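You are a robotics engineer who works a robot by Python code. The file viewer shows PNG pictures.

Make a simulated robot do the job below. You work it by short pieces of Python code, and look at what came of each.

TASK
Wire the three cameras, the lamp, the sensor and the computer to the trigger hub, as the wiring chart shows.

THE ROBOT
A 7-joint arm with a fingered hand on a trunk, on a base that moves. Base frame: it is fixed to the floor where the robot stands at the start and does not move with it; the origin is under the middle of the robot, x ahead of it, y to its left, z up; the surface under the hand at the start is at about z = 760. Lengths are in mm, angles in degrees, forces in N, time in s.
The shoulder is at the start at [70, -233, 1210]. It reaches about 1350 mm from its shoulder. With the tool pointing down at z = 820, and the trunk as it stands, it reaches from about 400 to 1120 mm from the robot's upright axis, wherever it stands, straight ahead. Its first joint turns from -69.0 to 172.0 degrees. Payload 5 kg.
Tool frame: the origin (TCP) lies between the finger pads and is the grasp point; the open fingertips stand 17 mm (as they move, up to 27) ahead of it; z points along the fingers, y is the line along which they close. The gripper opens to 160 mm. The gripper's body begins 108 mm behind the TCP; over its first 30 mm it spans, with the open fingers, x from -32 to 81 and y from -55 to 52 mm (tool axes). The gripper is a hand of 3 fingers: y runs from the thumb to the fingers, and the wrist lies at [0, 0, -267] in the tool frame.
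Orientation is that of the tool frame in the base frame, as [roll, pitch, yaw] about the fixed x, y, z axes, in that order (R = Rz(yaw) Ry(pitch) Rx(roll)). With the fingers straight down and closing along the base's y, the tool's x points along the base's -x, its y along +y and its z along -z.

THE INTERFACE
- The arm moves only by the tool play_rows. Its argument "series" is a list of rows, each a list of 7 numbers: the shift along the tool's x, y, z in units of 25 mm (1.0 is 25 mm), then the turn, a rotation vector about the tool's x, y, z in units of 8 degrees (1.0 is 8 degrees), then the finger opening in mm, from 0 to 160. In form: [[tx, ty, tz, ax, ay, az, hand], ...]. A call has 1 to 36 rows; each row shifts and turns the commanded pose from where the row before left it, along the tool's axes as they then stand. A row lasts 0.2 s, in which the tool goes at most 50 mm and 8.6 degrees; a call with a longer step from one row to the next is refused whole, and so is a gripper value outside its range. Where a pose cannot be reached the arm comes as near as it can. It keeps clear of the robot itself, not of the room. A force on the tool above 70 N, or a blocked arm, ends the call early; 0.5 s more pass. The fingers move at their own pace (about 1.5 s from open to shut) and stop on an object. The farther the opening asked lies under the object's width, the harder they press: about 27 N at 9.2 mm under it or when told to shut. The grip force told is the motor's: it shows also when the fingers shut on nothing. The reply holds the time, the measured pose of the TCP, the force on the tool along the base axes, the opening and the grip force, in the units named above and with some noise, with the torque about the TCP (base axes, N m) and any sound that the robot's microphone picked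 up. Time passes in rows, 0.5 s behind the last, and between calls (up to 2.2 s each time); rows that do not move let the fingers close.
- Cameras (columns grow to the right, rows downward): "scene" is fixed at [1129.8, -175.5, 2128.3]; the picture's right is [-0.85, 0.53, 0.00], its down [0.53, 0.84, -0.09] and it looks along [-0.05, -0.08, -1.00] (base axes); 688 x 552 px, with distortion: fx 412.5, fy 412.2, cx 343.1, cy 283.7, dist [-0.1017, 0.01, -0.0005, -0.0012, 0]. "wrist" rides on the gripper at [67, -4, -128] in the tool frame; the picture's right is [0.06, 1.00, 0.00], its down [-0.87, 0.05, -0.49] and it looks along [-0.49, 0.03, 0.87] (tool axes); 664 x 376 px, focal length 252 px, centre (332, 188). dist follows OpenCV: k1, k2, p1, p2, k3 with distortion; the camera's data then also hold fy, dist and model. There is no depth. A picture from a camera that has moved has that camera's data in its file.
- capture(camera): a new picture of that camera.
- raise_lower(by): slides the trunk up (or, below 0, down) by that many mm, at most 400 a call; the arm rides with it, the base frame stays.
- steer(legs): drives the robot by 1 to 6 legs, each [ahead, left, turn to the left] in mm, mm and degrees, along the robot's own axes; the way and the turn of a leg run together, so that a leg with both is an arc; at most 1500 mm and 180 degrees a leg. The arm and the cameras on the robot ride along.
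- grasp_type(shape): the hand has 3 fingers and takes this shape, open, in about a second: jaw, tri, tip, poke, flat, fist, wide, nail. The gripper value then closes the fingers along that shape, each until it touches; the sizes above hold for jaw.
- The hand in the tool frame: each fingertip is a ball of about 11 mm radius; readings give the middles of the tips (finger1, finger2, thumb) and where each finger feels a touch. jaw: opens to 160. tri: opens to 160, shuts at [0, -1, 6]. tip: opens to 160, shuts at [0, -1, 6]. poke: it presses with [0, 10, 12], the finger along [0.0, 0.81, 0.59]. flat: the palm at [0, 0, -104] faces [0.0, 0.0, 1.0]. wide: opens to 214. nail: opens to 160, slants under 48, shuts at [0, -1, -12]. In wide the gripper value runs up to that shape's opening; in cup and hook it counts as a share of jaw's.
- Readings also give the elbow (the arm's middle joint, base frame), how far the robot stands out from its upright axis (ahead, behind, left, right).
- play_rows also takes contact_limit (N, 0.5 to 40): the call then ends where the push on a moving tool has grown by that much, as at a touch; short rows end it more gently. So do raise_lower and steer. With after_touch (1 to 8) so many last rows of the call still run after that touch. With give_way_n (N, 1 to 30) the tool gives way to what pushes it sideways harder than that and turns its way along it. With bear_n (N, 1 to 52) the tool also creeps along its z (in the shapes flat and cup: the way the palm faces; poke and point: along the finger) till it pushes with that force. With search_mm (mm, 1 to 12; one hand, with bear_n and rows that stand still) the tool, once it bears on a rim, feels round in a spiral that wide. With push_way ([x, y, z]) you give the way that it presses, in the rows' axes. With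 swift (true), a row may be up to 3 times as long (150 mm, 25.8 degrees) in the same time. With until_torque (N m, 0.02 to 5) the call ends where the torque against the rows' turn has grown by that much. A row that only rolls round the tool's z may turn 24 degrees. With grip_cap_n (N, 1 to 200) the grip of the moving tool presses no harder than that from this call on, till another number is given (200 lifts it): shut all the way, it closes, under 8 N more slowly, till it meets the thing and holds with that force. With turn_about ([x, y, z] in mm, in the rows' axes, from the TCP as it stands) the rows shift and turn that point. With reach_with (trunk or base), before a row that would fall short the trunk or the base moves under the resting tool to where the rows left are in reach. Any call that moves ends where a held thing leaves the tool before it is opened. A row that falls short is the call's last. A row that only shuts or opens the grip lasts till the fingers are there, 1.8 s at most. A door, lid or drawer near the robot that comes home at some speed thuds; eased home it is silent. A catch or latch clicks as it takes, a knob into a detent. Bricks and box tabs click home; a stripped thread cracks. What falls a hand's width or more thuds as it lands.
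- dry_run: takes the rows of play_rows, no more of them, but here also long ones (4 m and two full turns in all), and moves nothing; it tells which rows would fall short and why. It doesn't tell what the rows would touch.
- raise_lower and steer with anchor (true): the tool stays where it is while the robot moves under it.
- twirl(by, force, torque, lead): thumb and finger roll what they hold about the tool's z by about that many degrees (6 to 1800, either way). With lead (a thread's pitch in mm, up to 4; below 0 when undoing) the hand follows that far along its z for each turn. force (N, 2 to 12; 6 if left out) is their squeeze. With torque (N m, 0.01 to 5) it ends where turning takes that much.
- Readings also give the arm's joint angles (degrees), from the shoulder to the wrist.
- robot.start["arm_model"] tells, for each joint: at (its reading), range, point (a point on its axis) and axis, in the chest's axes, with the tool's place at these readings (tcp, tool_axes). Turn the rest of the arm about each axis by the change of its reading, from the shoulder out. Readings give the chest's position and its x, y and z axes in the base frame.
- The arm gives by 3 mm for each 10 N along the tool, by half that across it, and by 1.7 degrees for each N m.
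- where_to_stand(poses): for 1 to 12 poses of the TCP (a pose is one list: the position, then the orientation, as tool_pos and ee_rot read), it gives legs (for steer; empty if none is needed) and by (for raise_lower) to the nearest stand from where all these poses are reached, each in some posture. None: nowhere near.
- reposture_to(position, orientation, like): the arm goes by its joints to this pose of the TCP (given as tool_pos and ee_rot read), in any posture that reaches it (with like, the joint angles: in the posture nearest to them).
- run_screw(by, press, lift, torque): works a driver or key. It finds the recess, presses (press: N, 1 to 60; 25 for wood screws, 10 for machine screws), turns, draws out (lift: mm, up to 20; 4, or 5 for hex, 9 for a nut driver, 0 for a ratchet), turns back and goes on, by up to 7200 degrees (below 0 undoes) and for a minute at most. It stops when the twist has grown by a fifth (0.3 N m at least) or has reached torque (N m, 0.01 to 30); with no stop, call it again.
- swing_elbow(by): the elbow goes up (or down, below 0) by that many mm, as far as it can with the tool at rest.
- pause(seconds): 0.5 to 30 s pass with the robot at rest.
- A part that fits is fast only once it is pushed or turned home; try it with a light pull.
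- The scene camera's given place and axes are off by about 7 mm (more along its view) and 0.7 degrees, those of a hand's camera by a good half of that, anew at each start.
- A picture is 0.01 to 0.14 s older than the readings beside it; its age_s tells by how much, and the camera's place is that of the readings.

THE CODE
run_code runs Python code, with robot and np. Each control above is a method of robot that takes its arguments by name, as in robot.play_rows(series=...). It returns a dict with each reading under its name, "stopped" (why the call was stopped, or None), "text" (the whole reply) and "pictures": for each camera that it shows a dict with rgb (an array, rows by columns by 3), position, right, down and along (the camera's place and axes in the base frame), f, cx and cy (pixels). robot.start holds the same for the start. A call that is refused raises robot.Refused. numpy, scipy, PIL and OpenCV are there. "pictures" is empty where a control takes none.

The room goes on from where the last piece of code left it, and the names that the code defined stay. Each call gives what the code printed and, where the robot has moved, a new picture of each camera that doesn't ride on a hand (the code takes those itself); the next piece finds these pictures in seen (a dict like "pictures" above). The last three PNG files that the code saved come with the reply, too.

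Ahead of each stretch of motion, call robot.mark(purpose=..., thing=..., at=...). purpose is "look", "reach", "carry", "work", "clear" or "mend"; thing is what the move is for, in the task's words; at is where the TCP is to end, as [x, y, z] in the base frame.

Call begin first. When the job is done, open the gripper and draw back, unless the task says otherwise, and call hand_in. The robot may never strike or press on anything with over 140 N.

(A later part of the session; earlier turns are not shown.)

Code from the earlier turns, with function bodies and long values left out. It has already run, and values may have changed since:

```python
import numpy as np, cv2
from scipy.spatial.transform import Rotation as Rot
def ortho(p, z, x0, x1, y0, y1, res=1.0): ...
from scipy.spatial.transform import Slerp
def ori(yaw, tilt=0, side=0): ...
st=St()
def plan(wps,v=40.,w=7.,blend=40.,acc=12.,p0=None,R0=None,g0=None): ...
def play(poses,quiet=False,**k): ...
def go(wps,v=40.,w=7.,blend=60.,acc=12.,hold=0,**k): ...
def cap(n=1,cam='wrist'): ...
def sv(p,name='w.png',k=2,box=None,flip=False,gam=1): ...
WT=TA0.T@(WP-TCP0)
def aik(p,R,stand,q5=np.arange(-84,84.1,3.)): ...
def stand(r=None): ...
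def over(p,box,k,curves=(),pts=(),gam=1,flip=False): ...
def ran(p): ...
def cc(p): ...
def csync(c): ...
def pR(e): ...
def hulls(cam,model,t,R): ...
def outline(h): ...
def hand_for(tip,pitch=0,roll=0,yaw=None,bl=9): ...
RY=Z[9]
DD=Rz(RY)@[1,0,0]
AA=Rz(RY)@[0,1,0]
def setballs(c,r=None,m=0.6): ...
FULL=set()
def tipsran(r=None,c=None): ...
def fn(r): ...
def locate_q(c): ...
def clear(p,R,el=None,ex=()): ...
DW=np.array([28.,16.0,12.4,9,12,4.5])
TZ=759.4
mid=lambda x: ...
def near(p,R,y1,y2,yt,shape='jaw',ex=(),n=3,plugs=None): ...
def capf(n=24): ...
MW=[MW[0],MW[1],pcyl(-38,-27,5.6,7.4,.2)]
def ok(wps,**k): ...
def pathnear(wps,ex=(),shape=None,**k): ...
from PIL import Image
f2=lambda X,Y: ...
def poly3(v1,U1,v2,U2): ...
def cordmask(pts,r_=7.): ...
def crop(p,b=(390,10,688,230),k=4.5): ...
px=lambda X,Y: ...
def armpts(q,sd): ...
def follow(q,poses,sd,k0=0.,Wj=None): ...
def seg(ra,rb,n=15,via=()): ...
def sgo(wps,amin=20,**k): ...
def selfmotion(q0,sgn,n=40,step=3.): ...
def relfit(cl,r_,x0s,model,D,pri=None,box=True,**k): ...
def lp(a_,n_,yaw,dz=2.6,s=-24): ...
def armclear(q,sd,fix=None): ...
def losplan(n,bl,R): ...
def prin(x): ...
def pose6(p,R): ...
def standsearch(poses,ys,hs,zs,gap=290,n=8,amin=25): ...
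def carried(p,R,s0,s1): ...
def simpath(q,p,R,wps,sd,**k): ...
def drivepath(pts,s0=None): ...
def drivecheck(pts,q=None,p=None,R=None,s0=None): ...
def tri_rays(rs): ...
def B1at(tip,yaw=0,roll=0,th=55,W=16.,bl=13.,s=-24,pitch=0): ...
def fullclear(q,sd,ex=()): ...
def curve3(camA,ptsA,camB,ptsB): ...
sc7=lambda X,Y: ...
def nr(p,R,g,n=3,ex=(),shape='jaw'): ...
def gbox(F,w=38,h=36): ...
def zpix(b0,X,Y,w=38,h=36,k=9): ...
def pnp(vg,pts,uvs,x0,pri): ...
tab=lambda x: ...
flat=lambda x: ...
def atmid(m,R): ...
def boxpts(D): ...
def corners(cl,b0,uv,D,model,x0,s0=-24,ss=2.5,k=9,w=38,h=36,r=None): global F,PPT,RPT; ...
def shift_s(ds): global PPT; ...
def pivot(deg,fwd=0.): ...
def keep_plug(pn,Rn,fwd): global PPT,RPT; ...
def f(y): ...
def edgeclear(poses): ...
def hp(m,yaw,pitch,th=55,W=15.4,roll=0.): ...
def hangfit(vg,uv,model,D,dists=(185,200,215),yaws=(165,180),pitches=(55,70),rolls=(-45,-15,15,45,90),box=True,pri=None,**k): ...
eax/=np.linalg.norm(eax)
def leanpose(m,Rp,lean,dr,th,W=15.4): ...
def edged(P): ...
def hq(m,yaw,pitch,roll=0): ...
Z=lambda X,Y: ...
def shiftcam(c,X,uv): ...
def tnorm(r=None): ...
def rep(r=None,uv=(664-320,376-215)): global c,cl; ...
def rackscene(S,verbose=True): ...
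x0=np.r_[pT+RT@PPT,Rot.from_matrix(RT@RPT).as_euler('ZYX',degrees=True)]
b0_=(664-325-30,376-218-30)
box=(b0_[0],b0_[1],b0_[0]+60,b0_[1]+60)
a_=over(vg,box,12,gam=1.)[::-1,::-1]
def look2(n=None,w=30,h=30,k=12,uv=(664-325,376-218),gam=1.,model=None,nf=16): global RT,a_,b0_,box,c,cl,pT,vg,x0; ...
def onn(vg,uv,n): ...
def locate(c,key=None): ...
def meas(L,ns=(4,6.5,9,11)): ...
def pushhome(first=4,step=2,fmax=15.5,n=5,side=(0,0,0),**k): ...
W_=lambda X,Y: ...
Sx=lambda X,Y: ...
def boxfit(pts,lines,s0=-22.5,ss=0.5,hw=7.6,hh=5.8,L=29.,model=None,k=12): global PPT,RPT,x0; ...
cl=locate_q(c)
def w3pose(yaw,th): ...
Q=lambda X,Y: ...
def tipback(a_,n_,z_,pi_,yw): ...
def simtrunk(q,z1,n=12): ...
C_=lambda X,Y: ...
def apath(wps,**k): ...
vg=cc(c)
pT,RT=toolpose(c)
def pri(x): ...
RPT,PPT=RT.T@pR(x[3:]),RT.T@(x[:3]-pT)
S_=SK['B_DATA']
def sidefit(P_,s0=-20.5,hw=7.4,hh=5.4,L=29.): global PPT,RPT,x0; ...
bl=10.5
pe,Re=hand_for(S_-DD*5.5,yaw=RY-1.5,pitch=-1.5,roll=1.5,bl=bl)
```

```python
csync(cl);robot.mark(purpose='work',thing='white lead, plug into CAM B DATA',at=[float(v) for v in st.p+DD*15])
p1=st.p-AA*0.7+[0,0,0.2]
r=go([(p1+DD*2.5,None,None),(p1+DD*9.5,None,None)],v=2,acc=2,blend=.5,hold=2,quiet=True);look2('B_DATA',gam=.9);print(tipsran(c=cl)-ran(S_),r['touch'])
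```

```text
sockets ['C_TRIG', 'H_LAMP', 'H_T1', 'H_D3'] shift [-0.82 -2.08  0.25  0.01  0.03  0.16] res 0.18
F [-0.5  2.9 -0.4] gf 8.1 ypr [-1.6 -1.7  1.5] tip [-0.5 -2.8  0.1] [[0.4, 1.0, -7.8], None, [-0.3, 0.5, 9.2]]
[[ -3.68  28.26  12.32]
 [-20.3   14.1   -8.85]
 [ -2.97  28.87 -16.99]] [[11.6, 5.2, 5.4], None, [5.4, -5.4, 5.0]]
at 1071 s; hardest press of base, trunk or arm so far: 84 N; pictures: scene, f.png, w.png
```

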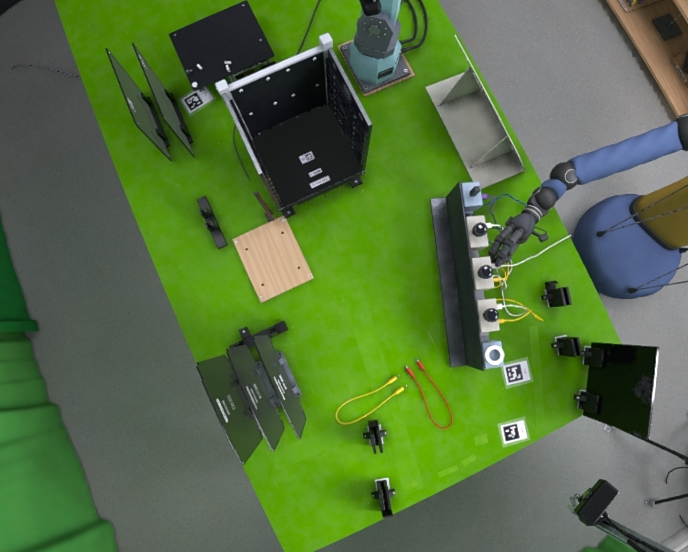

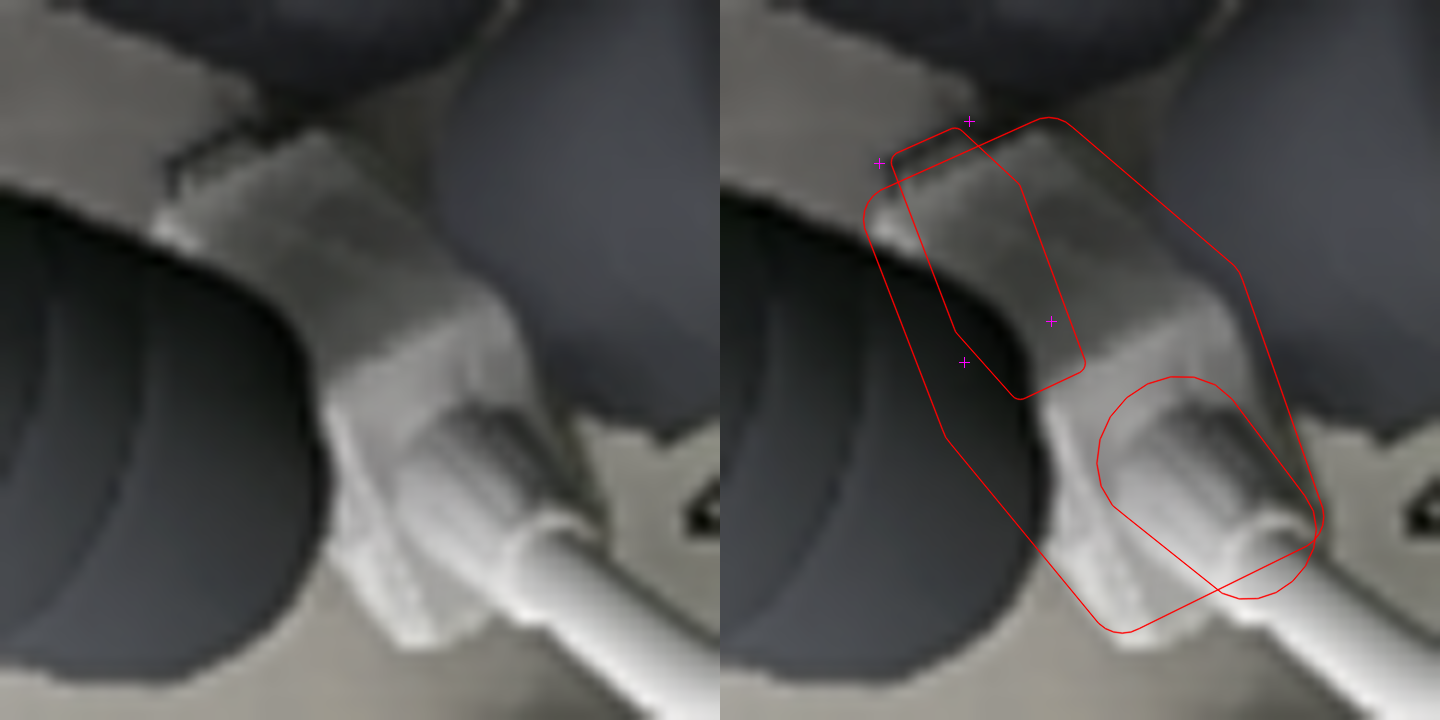

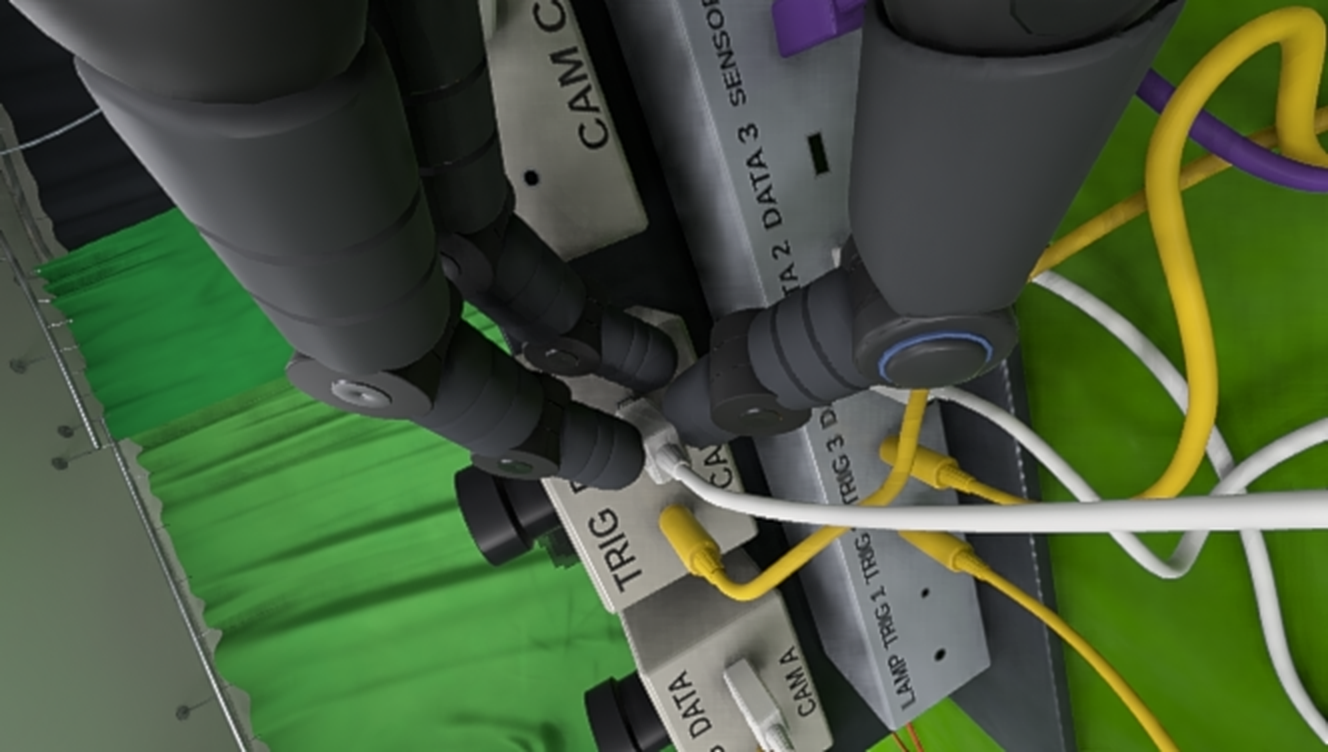

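```python
p1,R1=pivot(17.);t=np.array(st.last['fingertips'])
print(ran(p1+R1@t[1])-ran(st.p+st.R@t[1]),near(p1+DD*5,R1,*t[:,1],n=4))
ws=[(pivot(d_)[0]+DD*min(1.2,d_*.3),pivot(d_)[1],None) for d_ in (4,8.5,13,17)]
r=sgo(ws,v=3,w=2.5,acc=3,blend=.1,hold=2,amin=40);look2('B_DATA',gam=.9);print(tipsran(c=cl)-ran(S_),r['touch'])
```

```text
[-3.52  5.65  0.04] [(2.1, 'tops', 'f2nail'), (29.0, 'lens0', 'f10.0'), (32.4, 'B_TRIG', 'f1nail'), (34.4, 'hub', 'th0.0')]
7 clear (82, 'rack') | every row is in reach
arm ((84, 'chart'), 33, array([  4.,  10.,  26.,  78., -12.,   7.,  37.]), array([-144.,   10.,  984.]))
t 1073.3 pos [633.4, -83.1, 900.1] rot [88.5, -30.6, 91.9] F [-1.5, 2.2, 0.3] M [-0.01, -0.04, 0.06] w 1.4 gf 7.4 stop None
sockets ['C_TRIG', 'H_T1', 'H_D3'] shift [-1.3  -1.9   0.31  0.04 -0.05  0.06] res 0.174
F [0.  1.4 0.3] gf 7.4 ypr [-18.3  -1.4   1.2] tip [-10.2  -3.6   0.4] [[0.3, 0.9, -8.9], None, [-0.8, -0.1, 10.0]]
[[ -4.28  26.9   12.75]
 [-24.33  18.24  -8.42]
 [ -3.5   27.9  -17.72]] [[10.8, 4.4, 5.3], None, [4.7, -5.4, 4.8]]
at 1074 s; hardest press of base, trunk or arm so far: 84 N; pictures: scene, f.png, w.png
```

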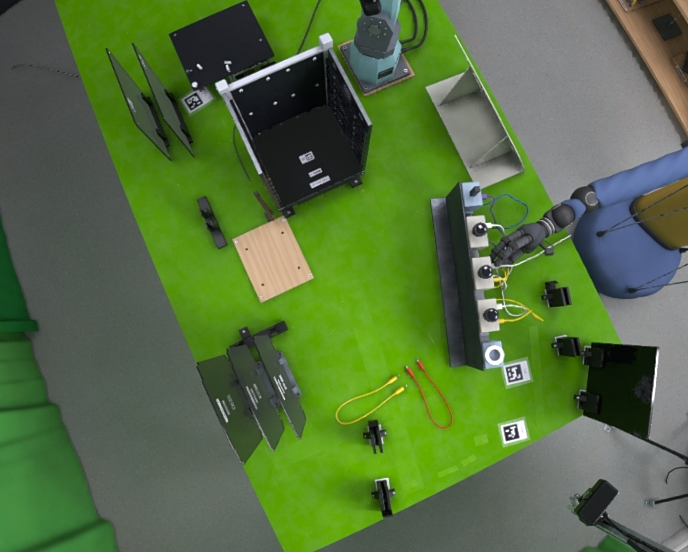

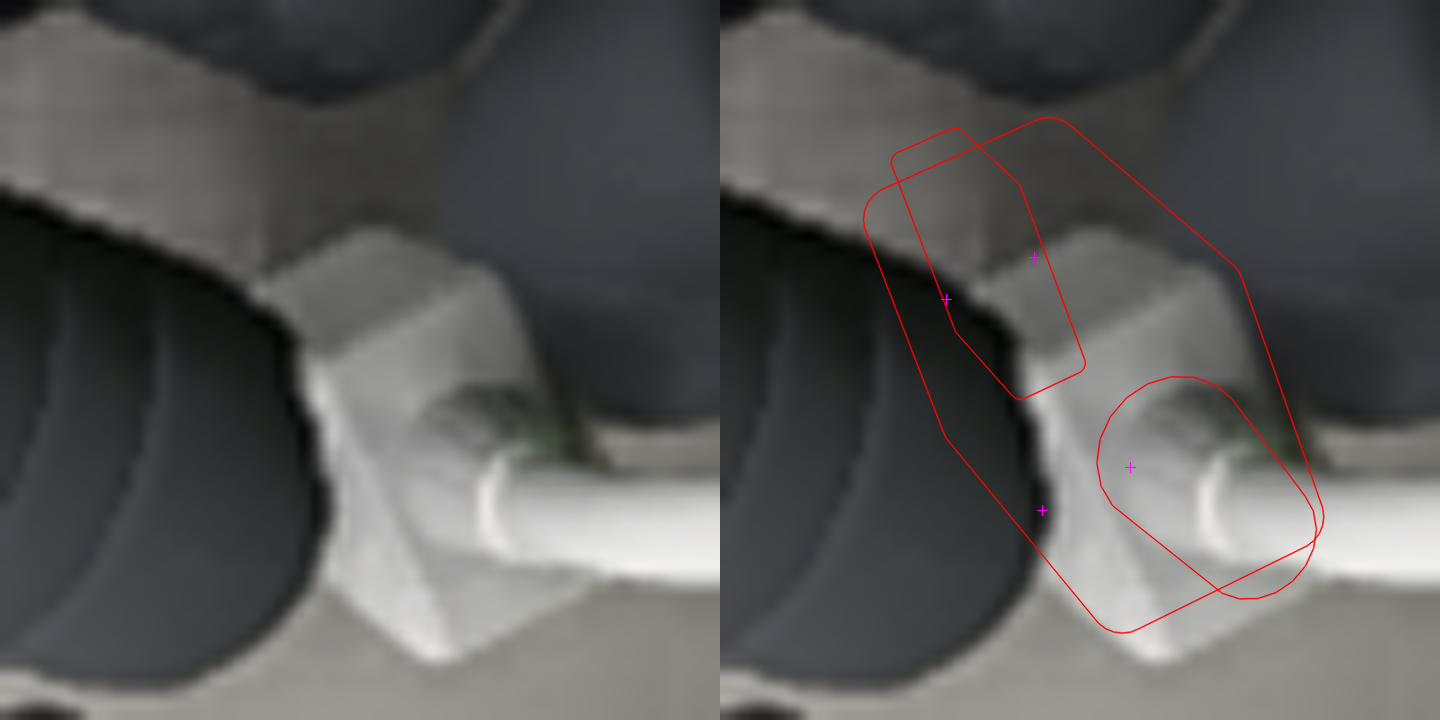

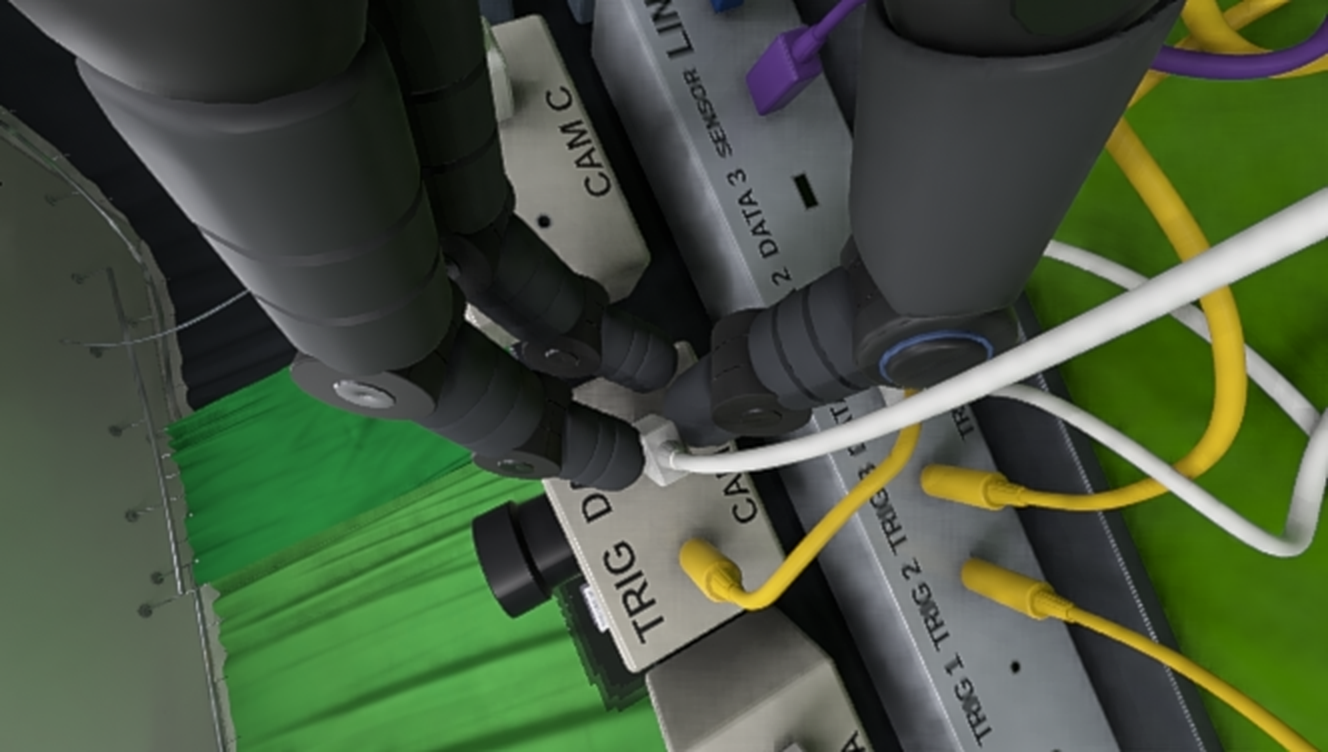

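```python
meas((('fb',(375,228),0),('lt',(440,662),29),('lb',(590,588),29),('rt',(325,360),29),('rb',(495,278),29),('re',(535,505),39)),ns=(5.5,7))
r=pushhome(3,2.5,7,2,side=[0,0,-0.3],grip_cap_n=17);look2('B_DATA',gam=.9,nf=6)
```

```text
fb [[-7.1, 5.5, -5.8], [-7.3, 7.0, -5.5]]
lt [[9.6, 34.5, 4.3], [9.2, 36.0, 4.5]]
lb [[9.6, 34.5, -3.4], [9.3, 36.0, -3.1]]
rt [[-5.1, 34.5, 3.4], [-5.3, 36.0, 3.6]]
rb [[-5.1, 34.5, -5.3], [-5.3, 36.0, -5.0]]
re [[3.2, 44.5, -0.9], [2.9, 46.0, -0.7]]
t 1075.0 F [0.  6.4 0.3] gf 17.2 mid [-4.8 25.7 -2. ] f2 [-22.6  18.5 -12.5] [[0.1, 0.5, -7.6], None, [-0.2, 0.1, 7.9]] None None
t 1076.3 F [-0.9  9.5  0.8] gf 16.6 mid [-5.4 24.5 -2.3] f2 [-23.1  17.3 -12.7] [[-0.5, 0.3, -7.2], None, [-0.6, 0.8, 7.9]] None None
sockets ['H_T1', 'H_D3'] shift [-0.74 -1.32  0.03  0.02 -0.01  0.06] res 0.0405
F [-0.9  9.5  0.8] gf 16.6 ypr [-18.1  -1.4   1.3] tip [-11.2  -6.3  -0.4] [[-0.5, 0.3, -7.2], None, [-0.6, 0.8, 7.9]]
at 1077 s; hardest press of base, trunk or arm so far: 84 N; pictures: scene, f.png, w.png
```

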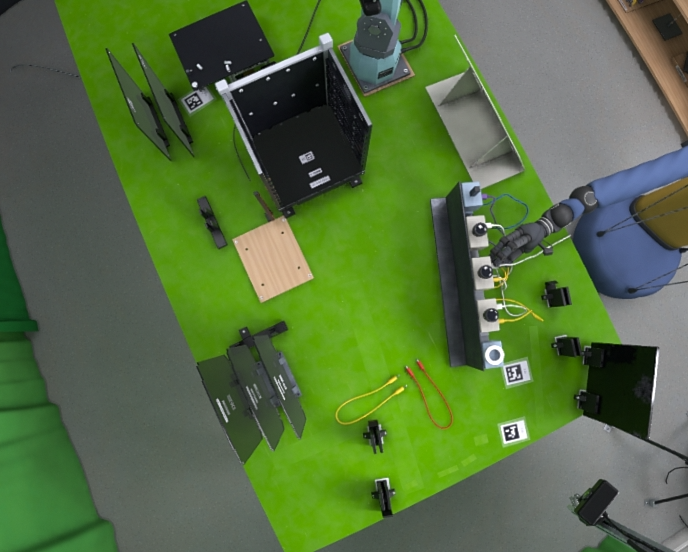

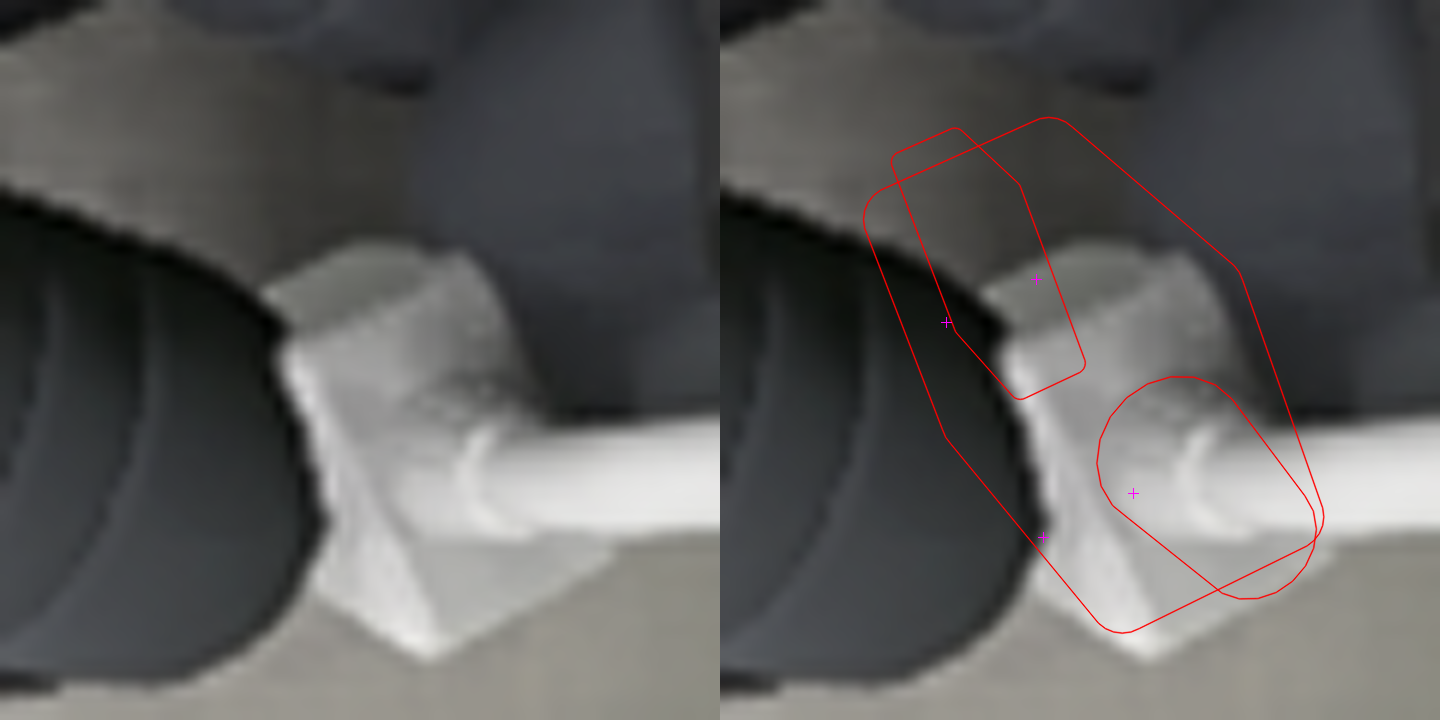

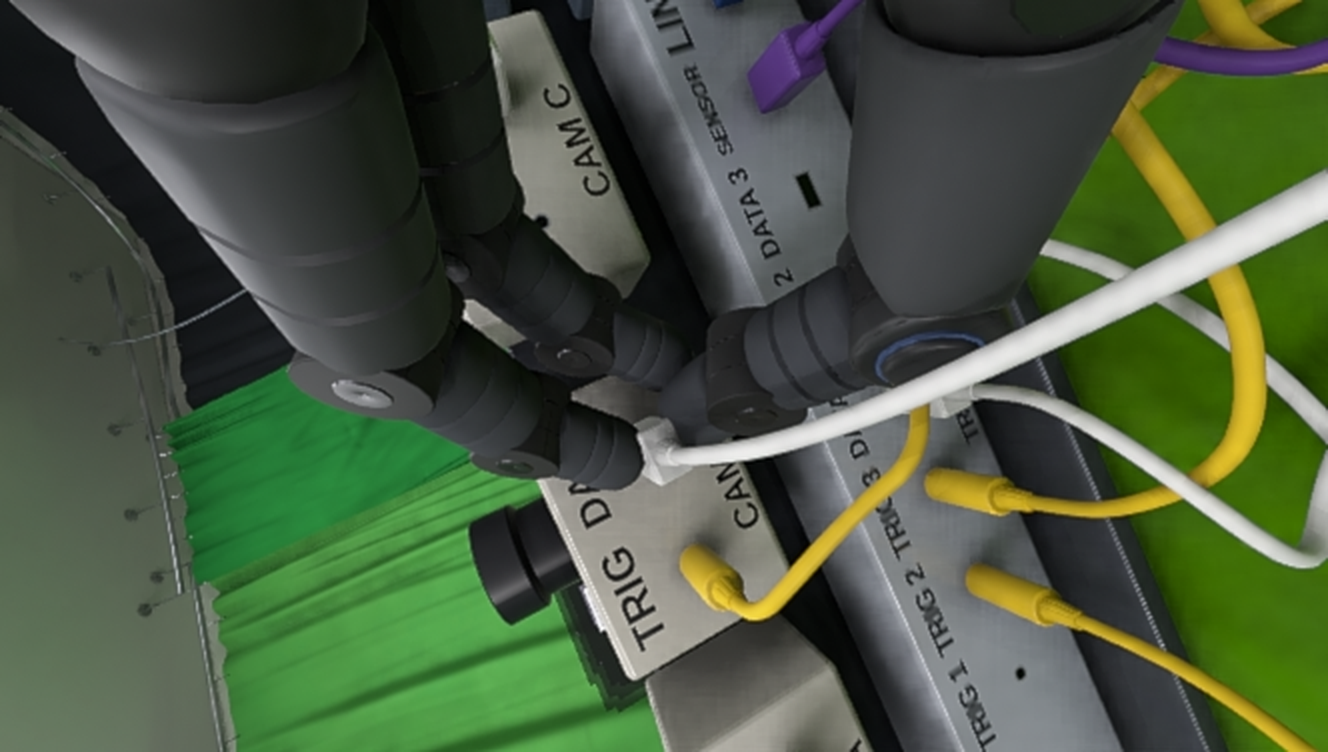

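```python
r=pushhome(3,2,15.5,4,side=[0,0,0.3]);print(r['touch'])
```

```text
t 1077.5 F [-1.5 12.6  0.3] gf 16.9 mid [-5.7 22.6 -2. ] f2 [-23.4  15.4 -12.5] [[0.0, 0.9, -7.1], None, [-1.4, 0.4, 7.5]] None None
t 1078.4 F [-2.  10.7  1.6] gf 16.7 mid [-5.2 19.6 -2.4] f2 [-23.   12.5 -12.9] [[0.3, 0.2, -7.2], None, [-0.9, 0.5, 7.3]] snap None
[[11.4, 6.0, 5.9], None, [3.5, -5.4, 4.3]]
at 1078 s; hardest press of base, trunk or arm so far: 84 N; pictures: scene
```

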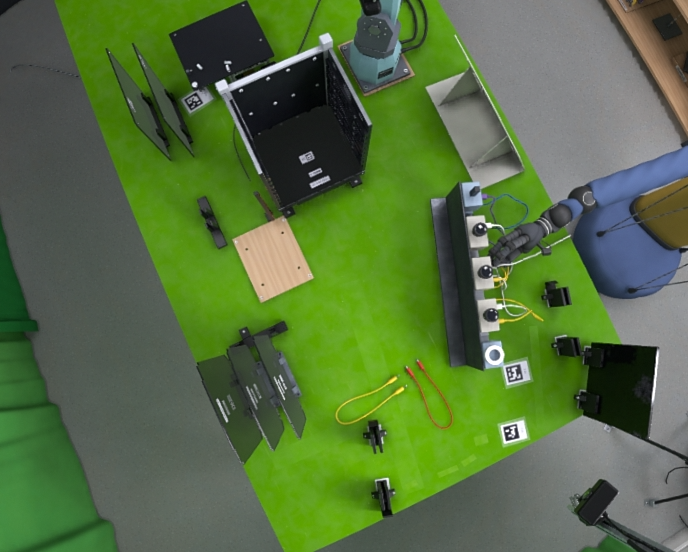

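```python
FULL.add('B_DATA')
d=(fn(st.last)[1]+3.5)/1.95
r=go([(st.p-DD*d,None,None)],v=4,acc=4,hold=2,quiet=True);c=capf(3);cl=locate_q(c);csync(cl);print(fn(r),tipsran(c=cl)-ran(S_),r.get('heard'),r['stopped'])
S=cap(12,'scene');Image.fromarray(ortho(S,760,200,680,-260,160,0.45)).save('o.png')
m0=np.array([255,-30,TZ-55]);pg,Rg=hp(m0,173.4,70,55,16,-35);pl=pg-Rg[:,2]*70+[-15,0,15]
zt=st.R[:,2];Rm=Slerp([0,1],Rot.from_matrix([st.R,Rg]))(0.45).as_matrix()
w1=[(st.p-DD*22-AA*8,None,20.),(st.p-DD*60-AA*45+[0,0,22],None,24.),([340,-115,935],Rm,32.),(pl+[-5,-10,70],Rg,36.),(pl,Rg,36.)]
print(pl,pathnear(w1,v=30,w=7,blend=40)[1:]);print(edgeclear(plan(w1,v=30,blend=40)));print(apath(w1,v=30,blend=40));ok(w1,v=30,blend=40)
```

```text
[-0.35 -4.44 -0.2 ] [[ -4.3   20.22  13.34]
 [-22.09  14.18 -11.69]
 [ -4.41  21.48 -15.36]] None None
[216.26 -50.18 788.69] [('table', (3.0, 'f20.0')), ('tops', (9.3, 'f2nail')), ('B_TRIG', (36.6, 'thnail'))]
(48.1, 'f10.0')
((101, 'table'), -20, array([-13.,  18.,  35., 107., -98., -49., 178.]), array([-272., -108., 1010.]))
23 clear (96, 'holder1') | would fall short: row 18, 19, 20 (row 18: joint 5, 7 at its end (1 is at the shoulder); short by 9.0 mm and 4.0 degrees; another posture of the arm reaches the last pose; with reach_with the robot looks for a place from which the
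at 1079 s; hardest press of base, trunk or arm so far: 84 N; pictures: scene, o.png
```

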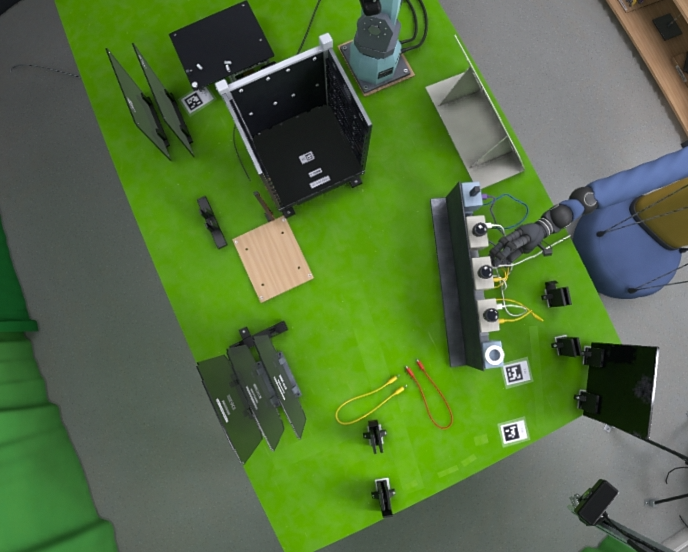

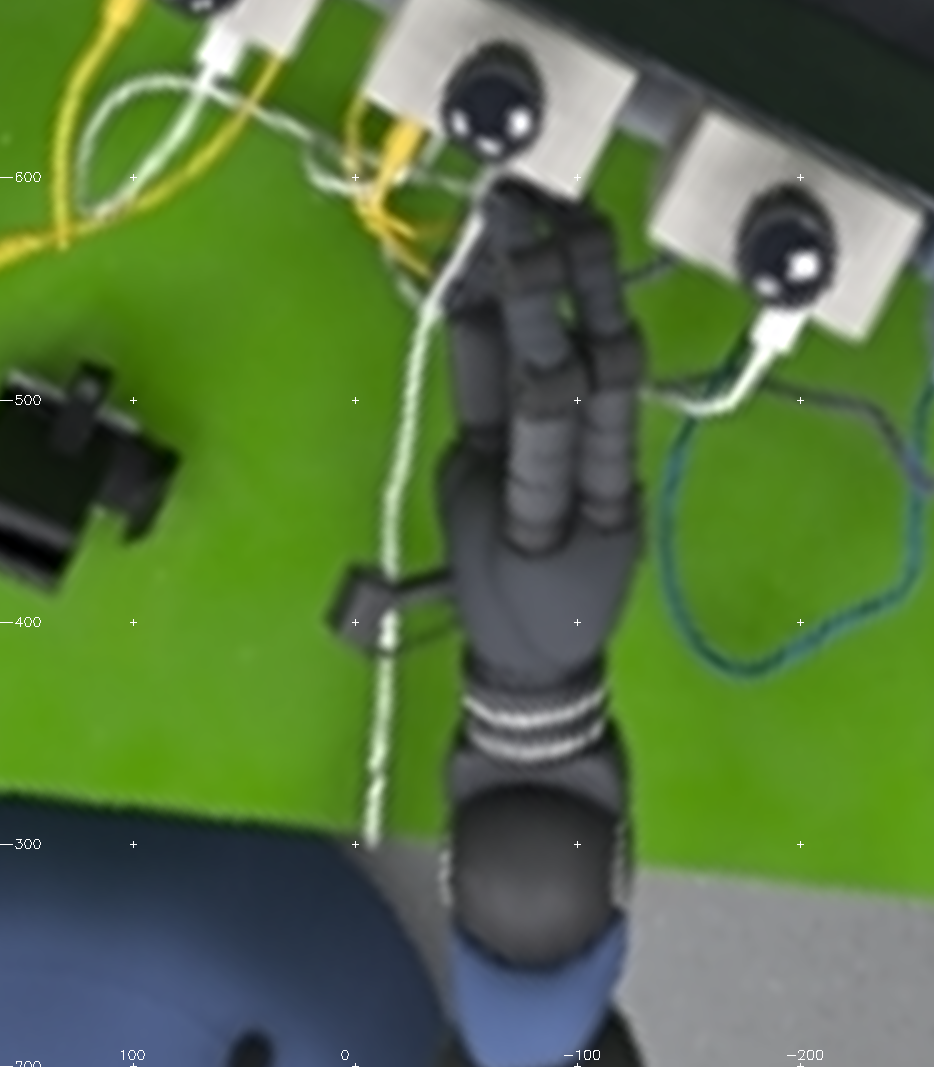

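```python
Rl=ori(-115,-8,14);pl=np.array([222,-50,815.]);print(Rl[:,2],pl+Rl@[67,-4,-128])
Rm=Slerp([0,1],Rot.from_matrix([st.R,Rl]))(0.5).as_matrix()
w1=[(st.p-DD*22-AA*8,None,20.),(st.p-DD*60-AA*45+[0,0,22],None,24.),([350,-105,935],Rm,32.),(pl+[0,-10,50],Rl,36.),(pl,Rl,36.)]
print(pathnear(w1,v=30,w=7,blend=40)[1:],edgeclear(plan(w1,v=30,blend=40)));print(apath(w1,v=30,blend=40))
if ok(w1,v=30,blend=40):
    robot.mark(purpose='clear',thing='white lead at CAM B DATA',at=[float(v) for v in w1[1][0]])
    r=play([(st.p-DD*2.5,st.R,17.)],quiet=True);print(fn(r),r.get('touch'),r['stopped'])
    robot.mark(purpose='reach',thing='white lead, free plug for HUB DATA 3',at=[260.,-10.,700.])
    r=sgo(w1,v=28,w=7,blend=40,acc=7,hold=2,amin=50);print(r['joint angles'],r['elbow'])
    c=capf(16);sv(c,'w.png',2,flip=True)
```

```text
[ 0.28  0.02 -0.96] [211.21   9.32 946.36]
[('tops', (9.3, 'f2nail')), ('table', (30.2, 'thnail')), ('B_TRIG', (36.6, 'thnail'))] (59.4, 'f10.0')
((101, 'table'), -9, array([-17.,  28.,  20., 116., -87., -59., 125.]), array([-277., -198., 1056.]))
19 clear (96, 'holder1') | every row is in reach
[ 0.04 -0.98 -0.3 ] None None
21 clear (96, 'holder1') | every row is in reach
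arm ((101, 'table'), -9, array([-18.,  28.,  19., 116., -87., -59., 125.]), array([-279., -197., 1056.]))
t 1085.1 pos [218.1, -51.2, 814.2] rot [166.0, -7.6, 65.2] F [0.0, 0.1, -0.6] M [-0.02, -0.04, 0.02] w 34.4 gf 0.0 stop None
[-20.8, 43.8, 5.7, 116.8, -70.6, -53.2, 130.3] [-237.1, -311.4, 1138.4]
at 1085 s; hardest press of base, trunk or arm so far: 84 N; pictures: scene, w.png
```

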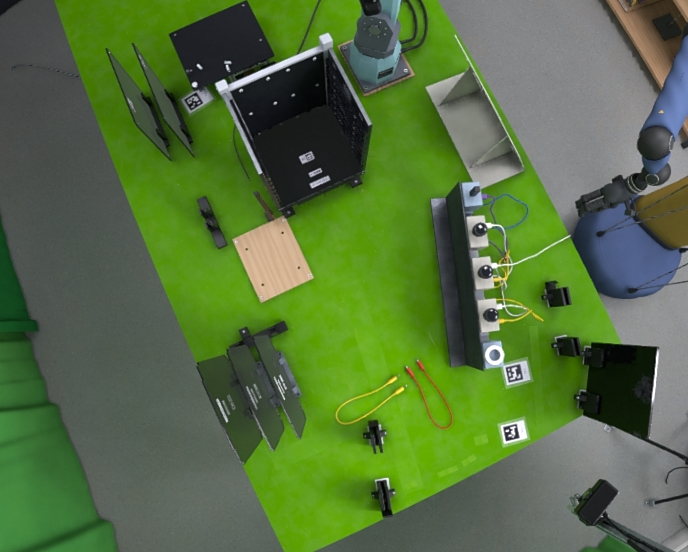

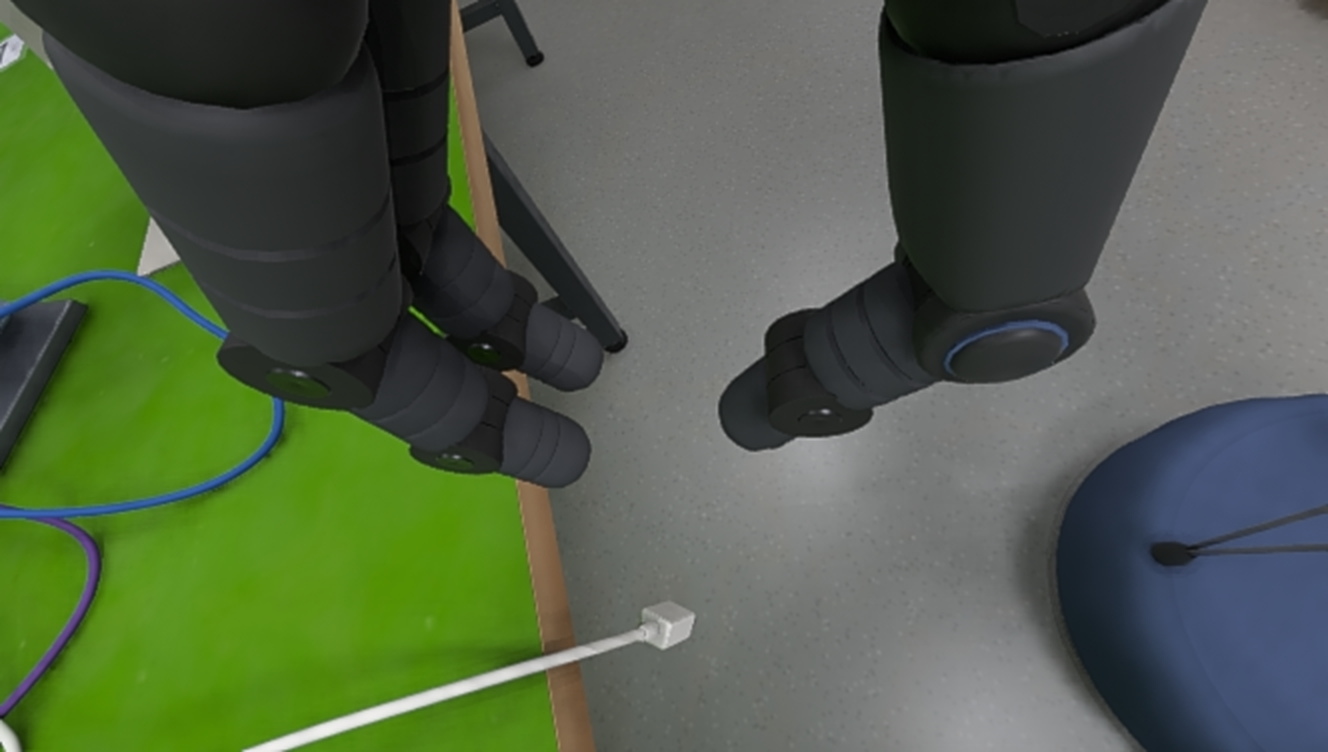

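```python
CH1=c;vg=cc(c);setballs(c);csync(c)
F=hangfit(vg,f2(668,625),MW,DW,dists=(225,245,265),yaws=(160,185),pitches=(60,78),rolls=(-60,-30,0,30,60,90))
x=F['x'];xh=x.copy();print(mid(x),edged(mid(x)),pR(x[3:]).round(2))
```

```text
sc 71 [266.1  -1.  683.5 184.1  78.2 -41.1] sd [0.26 0.08 1.32 1.26 0.43 1.25] dist 257.3
[268.96  -0.76 697.23] [36.02] [[-0.2   0.7  -0.69]
 [-0.01 -0.71 -0.71]
 [-0.98 -0.13  0.15]]
at 1085 s; hardest press of base, trunk or arm so far: 84 N; pictures: f.png
```

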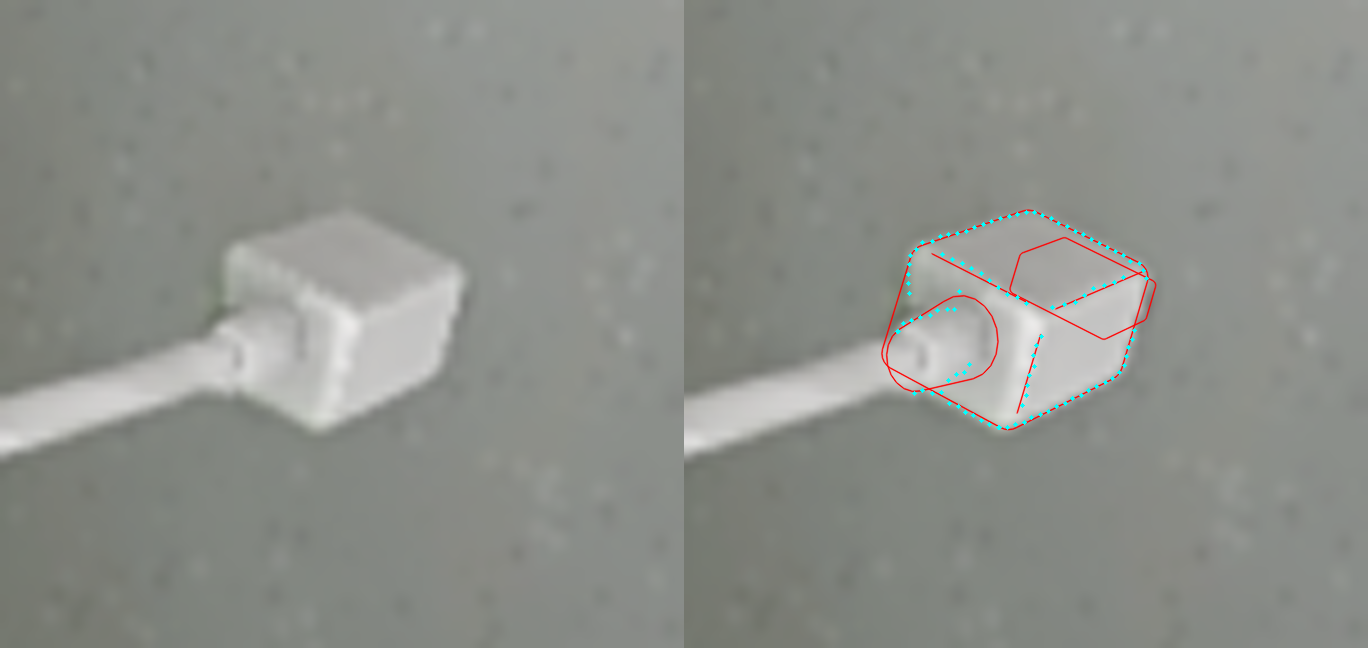

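```python
Rp0=pR(xh[3:]);m=xh[:3]+Rp0@[-22.5,0,0];sd=stand()
for th in (55,50):
  for lean in (0,8,16):
    for dr in (0,10,20):
        p,R=leanpose(m,Rp0,lean,dr,th,16);o=aik(p,R,sd,np.arange(-84,84.1,8.));o=o[o[:,6]>0]
        u=R@np.array([15,33.2,1.6]);u/=np.linalg.norm(u);ax=Rp0[:,0];zz=R[:,2]
        print(th,lean,dr,edgeclear([(p,R,24)]),'off square',round(np.degrees(np.arccos(abs(u@Rp0[:,1])))),'yawerr',round(np.degrees(np.arcsin(u@ax))),'th_eff',round(90-np.degrees(np.arccos(zz@ax))),[(q[:7].round().tolist(),round(q[7])) for q in o[:1]])
```

```text
55 0 0 (-6.9, 'f11.25') off square 0 yawerr 0 th_eff 55 [([-16.0, 34.0, 8.0, 96.0, -60.0, -31.0, 152.0], 20)]
55 0 10 (1.3, 'f11.25') off square 10 yawerr 0 th_eff 55 [([-17.0, 25.0, 16.0, 98.0, -60.0, -42.0, 152.0], 20)]
55 0 20 (8.5, 'f11.0') off square 20 yawerr 0 th_eff 55 [([-14.0, 10.0, 28.0, 101.0, -60.0, -56.0, 143.0], 24)]
55 8 0 (-5.0, 'f11.25') off square 6 yawerr -6 th_eff 49 [([-20.0, 29.0, 13.0, 98.0, -52.0, -32.0, 139.0], 32)]
55 8 10 (2.2, 'f11.0') off square 12 yawerr -5 th_eff 48 [([-20.0, 16.0, 22.0, 101.0, -52.0, -42.0, 135.0], 32)]
55 8 20 (9.5, 'f11.0') off square 21 yawerr -4 th_eff 48 [([-20.0, 9.0, 25.0, 103.0, -44.0, -48.0, 132.0], 32)]
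55 16 0 (-4.2, 'f11.0') off square 13 yawerr -12 th_eff 43 [([-23.0, 23.0, 16.0, 100.0, -44.0, -30.0, 127.0], 40)]
55 16 10 (3.0, 'f11.0') off square 16 yawerr -11 th_eff 41 [([-25.0, 20.0, 16.0, 102.0, -36.0, -34.0, 128.0], 41)]
55 16 20 (10.2, 'f10.5') off square 23 yawerr -8 th_eff 40 [([-25.0, 14.0, 17.0, 104.0, -28.0, -38.0, 127.0], 37)]
50 0 0 (-5.2, 'f11.5') off square 0 yawerr 0 th_eff 50 [([-18.0, 29.0, 14.0, 95.0, -60.0, -29.0, 145.0], 24)]
50 0 10 (2.8, 'f11.25') off square 10 yawerr 0 th_eff 50 [([-17.0, 18.0, 23.0, 98.0, -60.0, -41.0, 143.0], 24)]
50 0 20 (9.8, 'f11.0') off square 20 yawerr 0 th_eff 50 [([-18.0, 13.0, 25.0, 101.0, -52.0, -48.0, 142.0], 30)]
50 8 0 (-4.1, 'f11.25') off square 6 yawerr -6 th_eff 44 [([-23.0, 33.0, 8.0, 98.0, -44.0, -23.0, 140.0], 32)]
50 8 10 (3.5, 'f11.0') off square 12 yawerr -5 th_eff 43 [([-23.0, 21.0, 17.0, 100.0, -44.0, -33.0, 136.0], 36)]
50 8 20 (10.6, 'f10.75') off square 21 yawerr -4 th_eff 43 [([-24.0, 16.0, 18.0, 103.0, -36.0, -39.0, 135.0], 37)]
50 16 0 (-3.0, 'f11.0') off square 13 yawerr -12 th_eff 38 [([-24.0, 21.0, 19.0, 98.0, -44.0, -24.0, 123.0], 40)]
50 16 10 (3.9, 'f11.0') off square 16 yawerr -11 th_eff 37 [([-25.0, 17.0, 19.0, 101.0, -36.0, -28.0, 124.0], 40)]
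50 16 20 (10.8, 'f10.5') off square 23 yawerr -8 th_eff 35 [([-28.0, 21.0, 10.0, 103.0, -20.0, -30.0, 131.0], 38)]
at 1085 s; hardest press of base, trunk or arm so far: 84 N; pictures: none, as the robot has not moved
```

```python
import inspect
c=capf(8);sv(c,'w.png',2,flip=True)
s=robot.capture(camera='scene')['pictures']['scene']
Image.fromarray(s['rgb']).resize((1376,1104),Image.LANCZOS).save('s.png')
print(st.p,st.g,st.last['joint angles'],stand(),xh,eax)
F=hangfit.__name__
```

```text
[218.06 -50.96 815.18] 36.0 [-20.8, 43.8, 5.7, 116.8, -70.6, -53.2, 130.3] (-365.8, 303.1, 15.1, 1529.9) [266.1   -0.96 683.52 184.08  78.17 -41.11] [0.12 0.99 0.  ]
at 1085 s; hardest press of base, trunk or arm so far: 84 N; pictures: w.png, s.png
```

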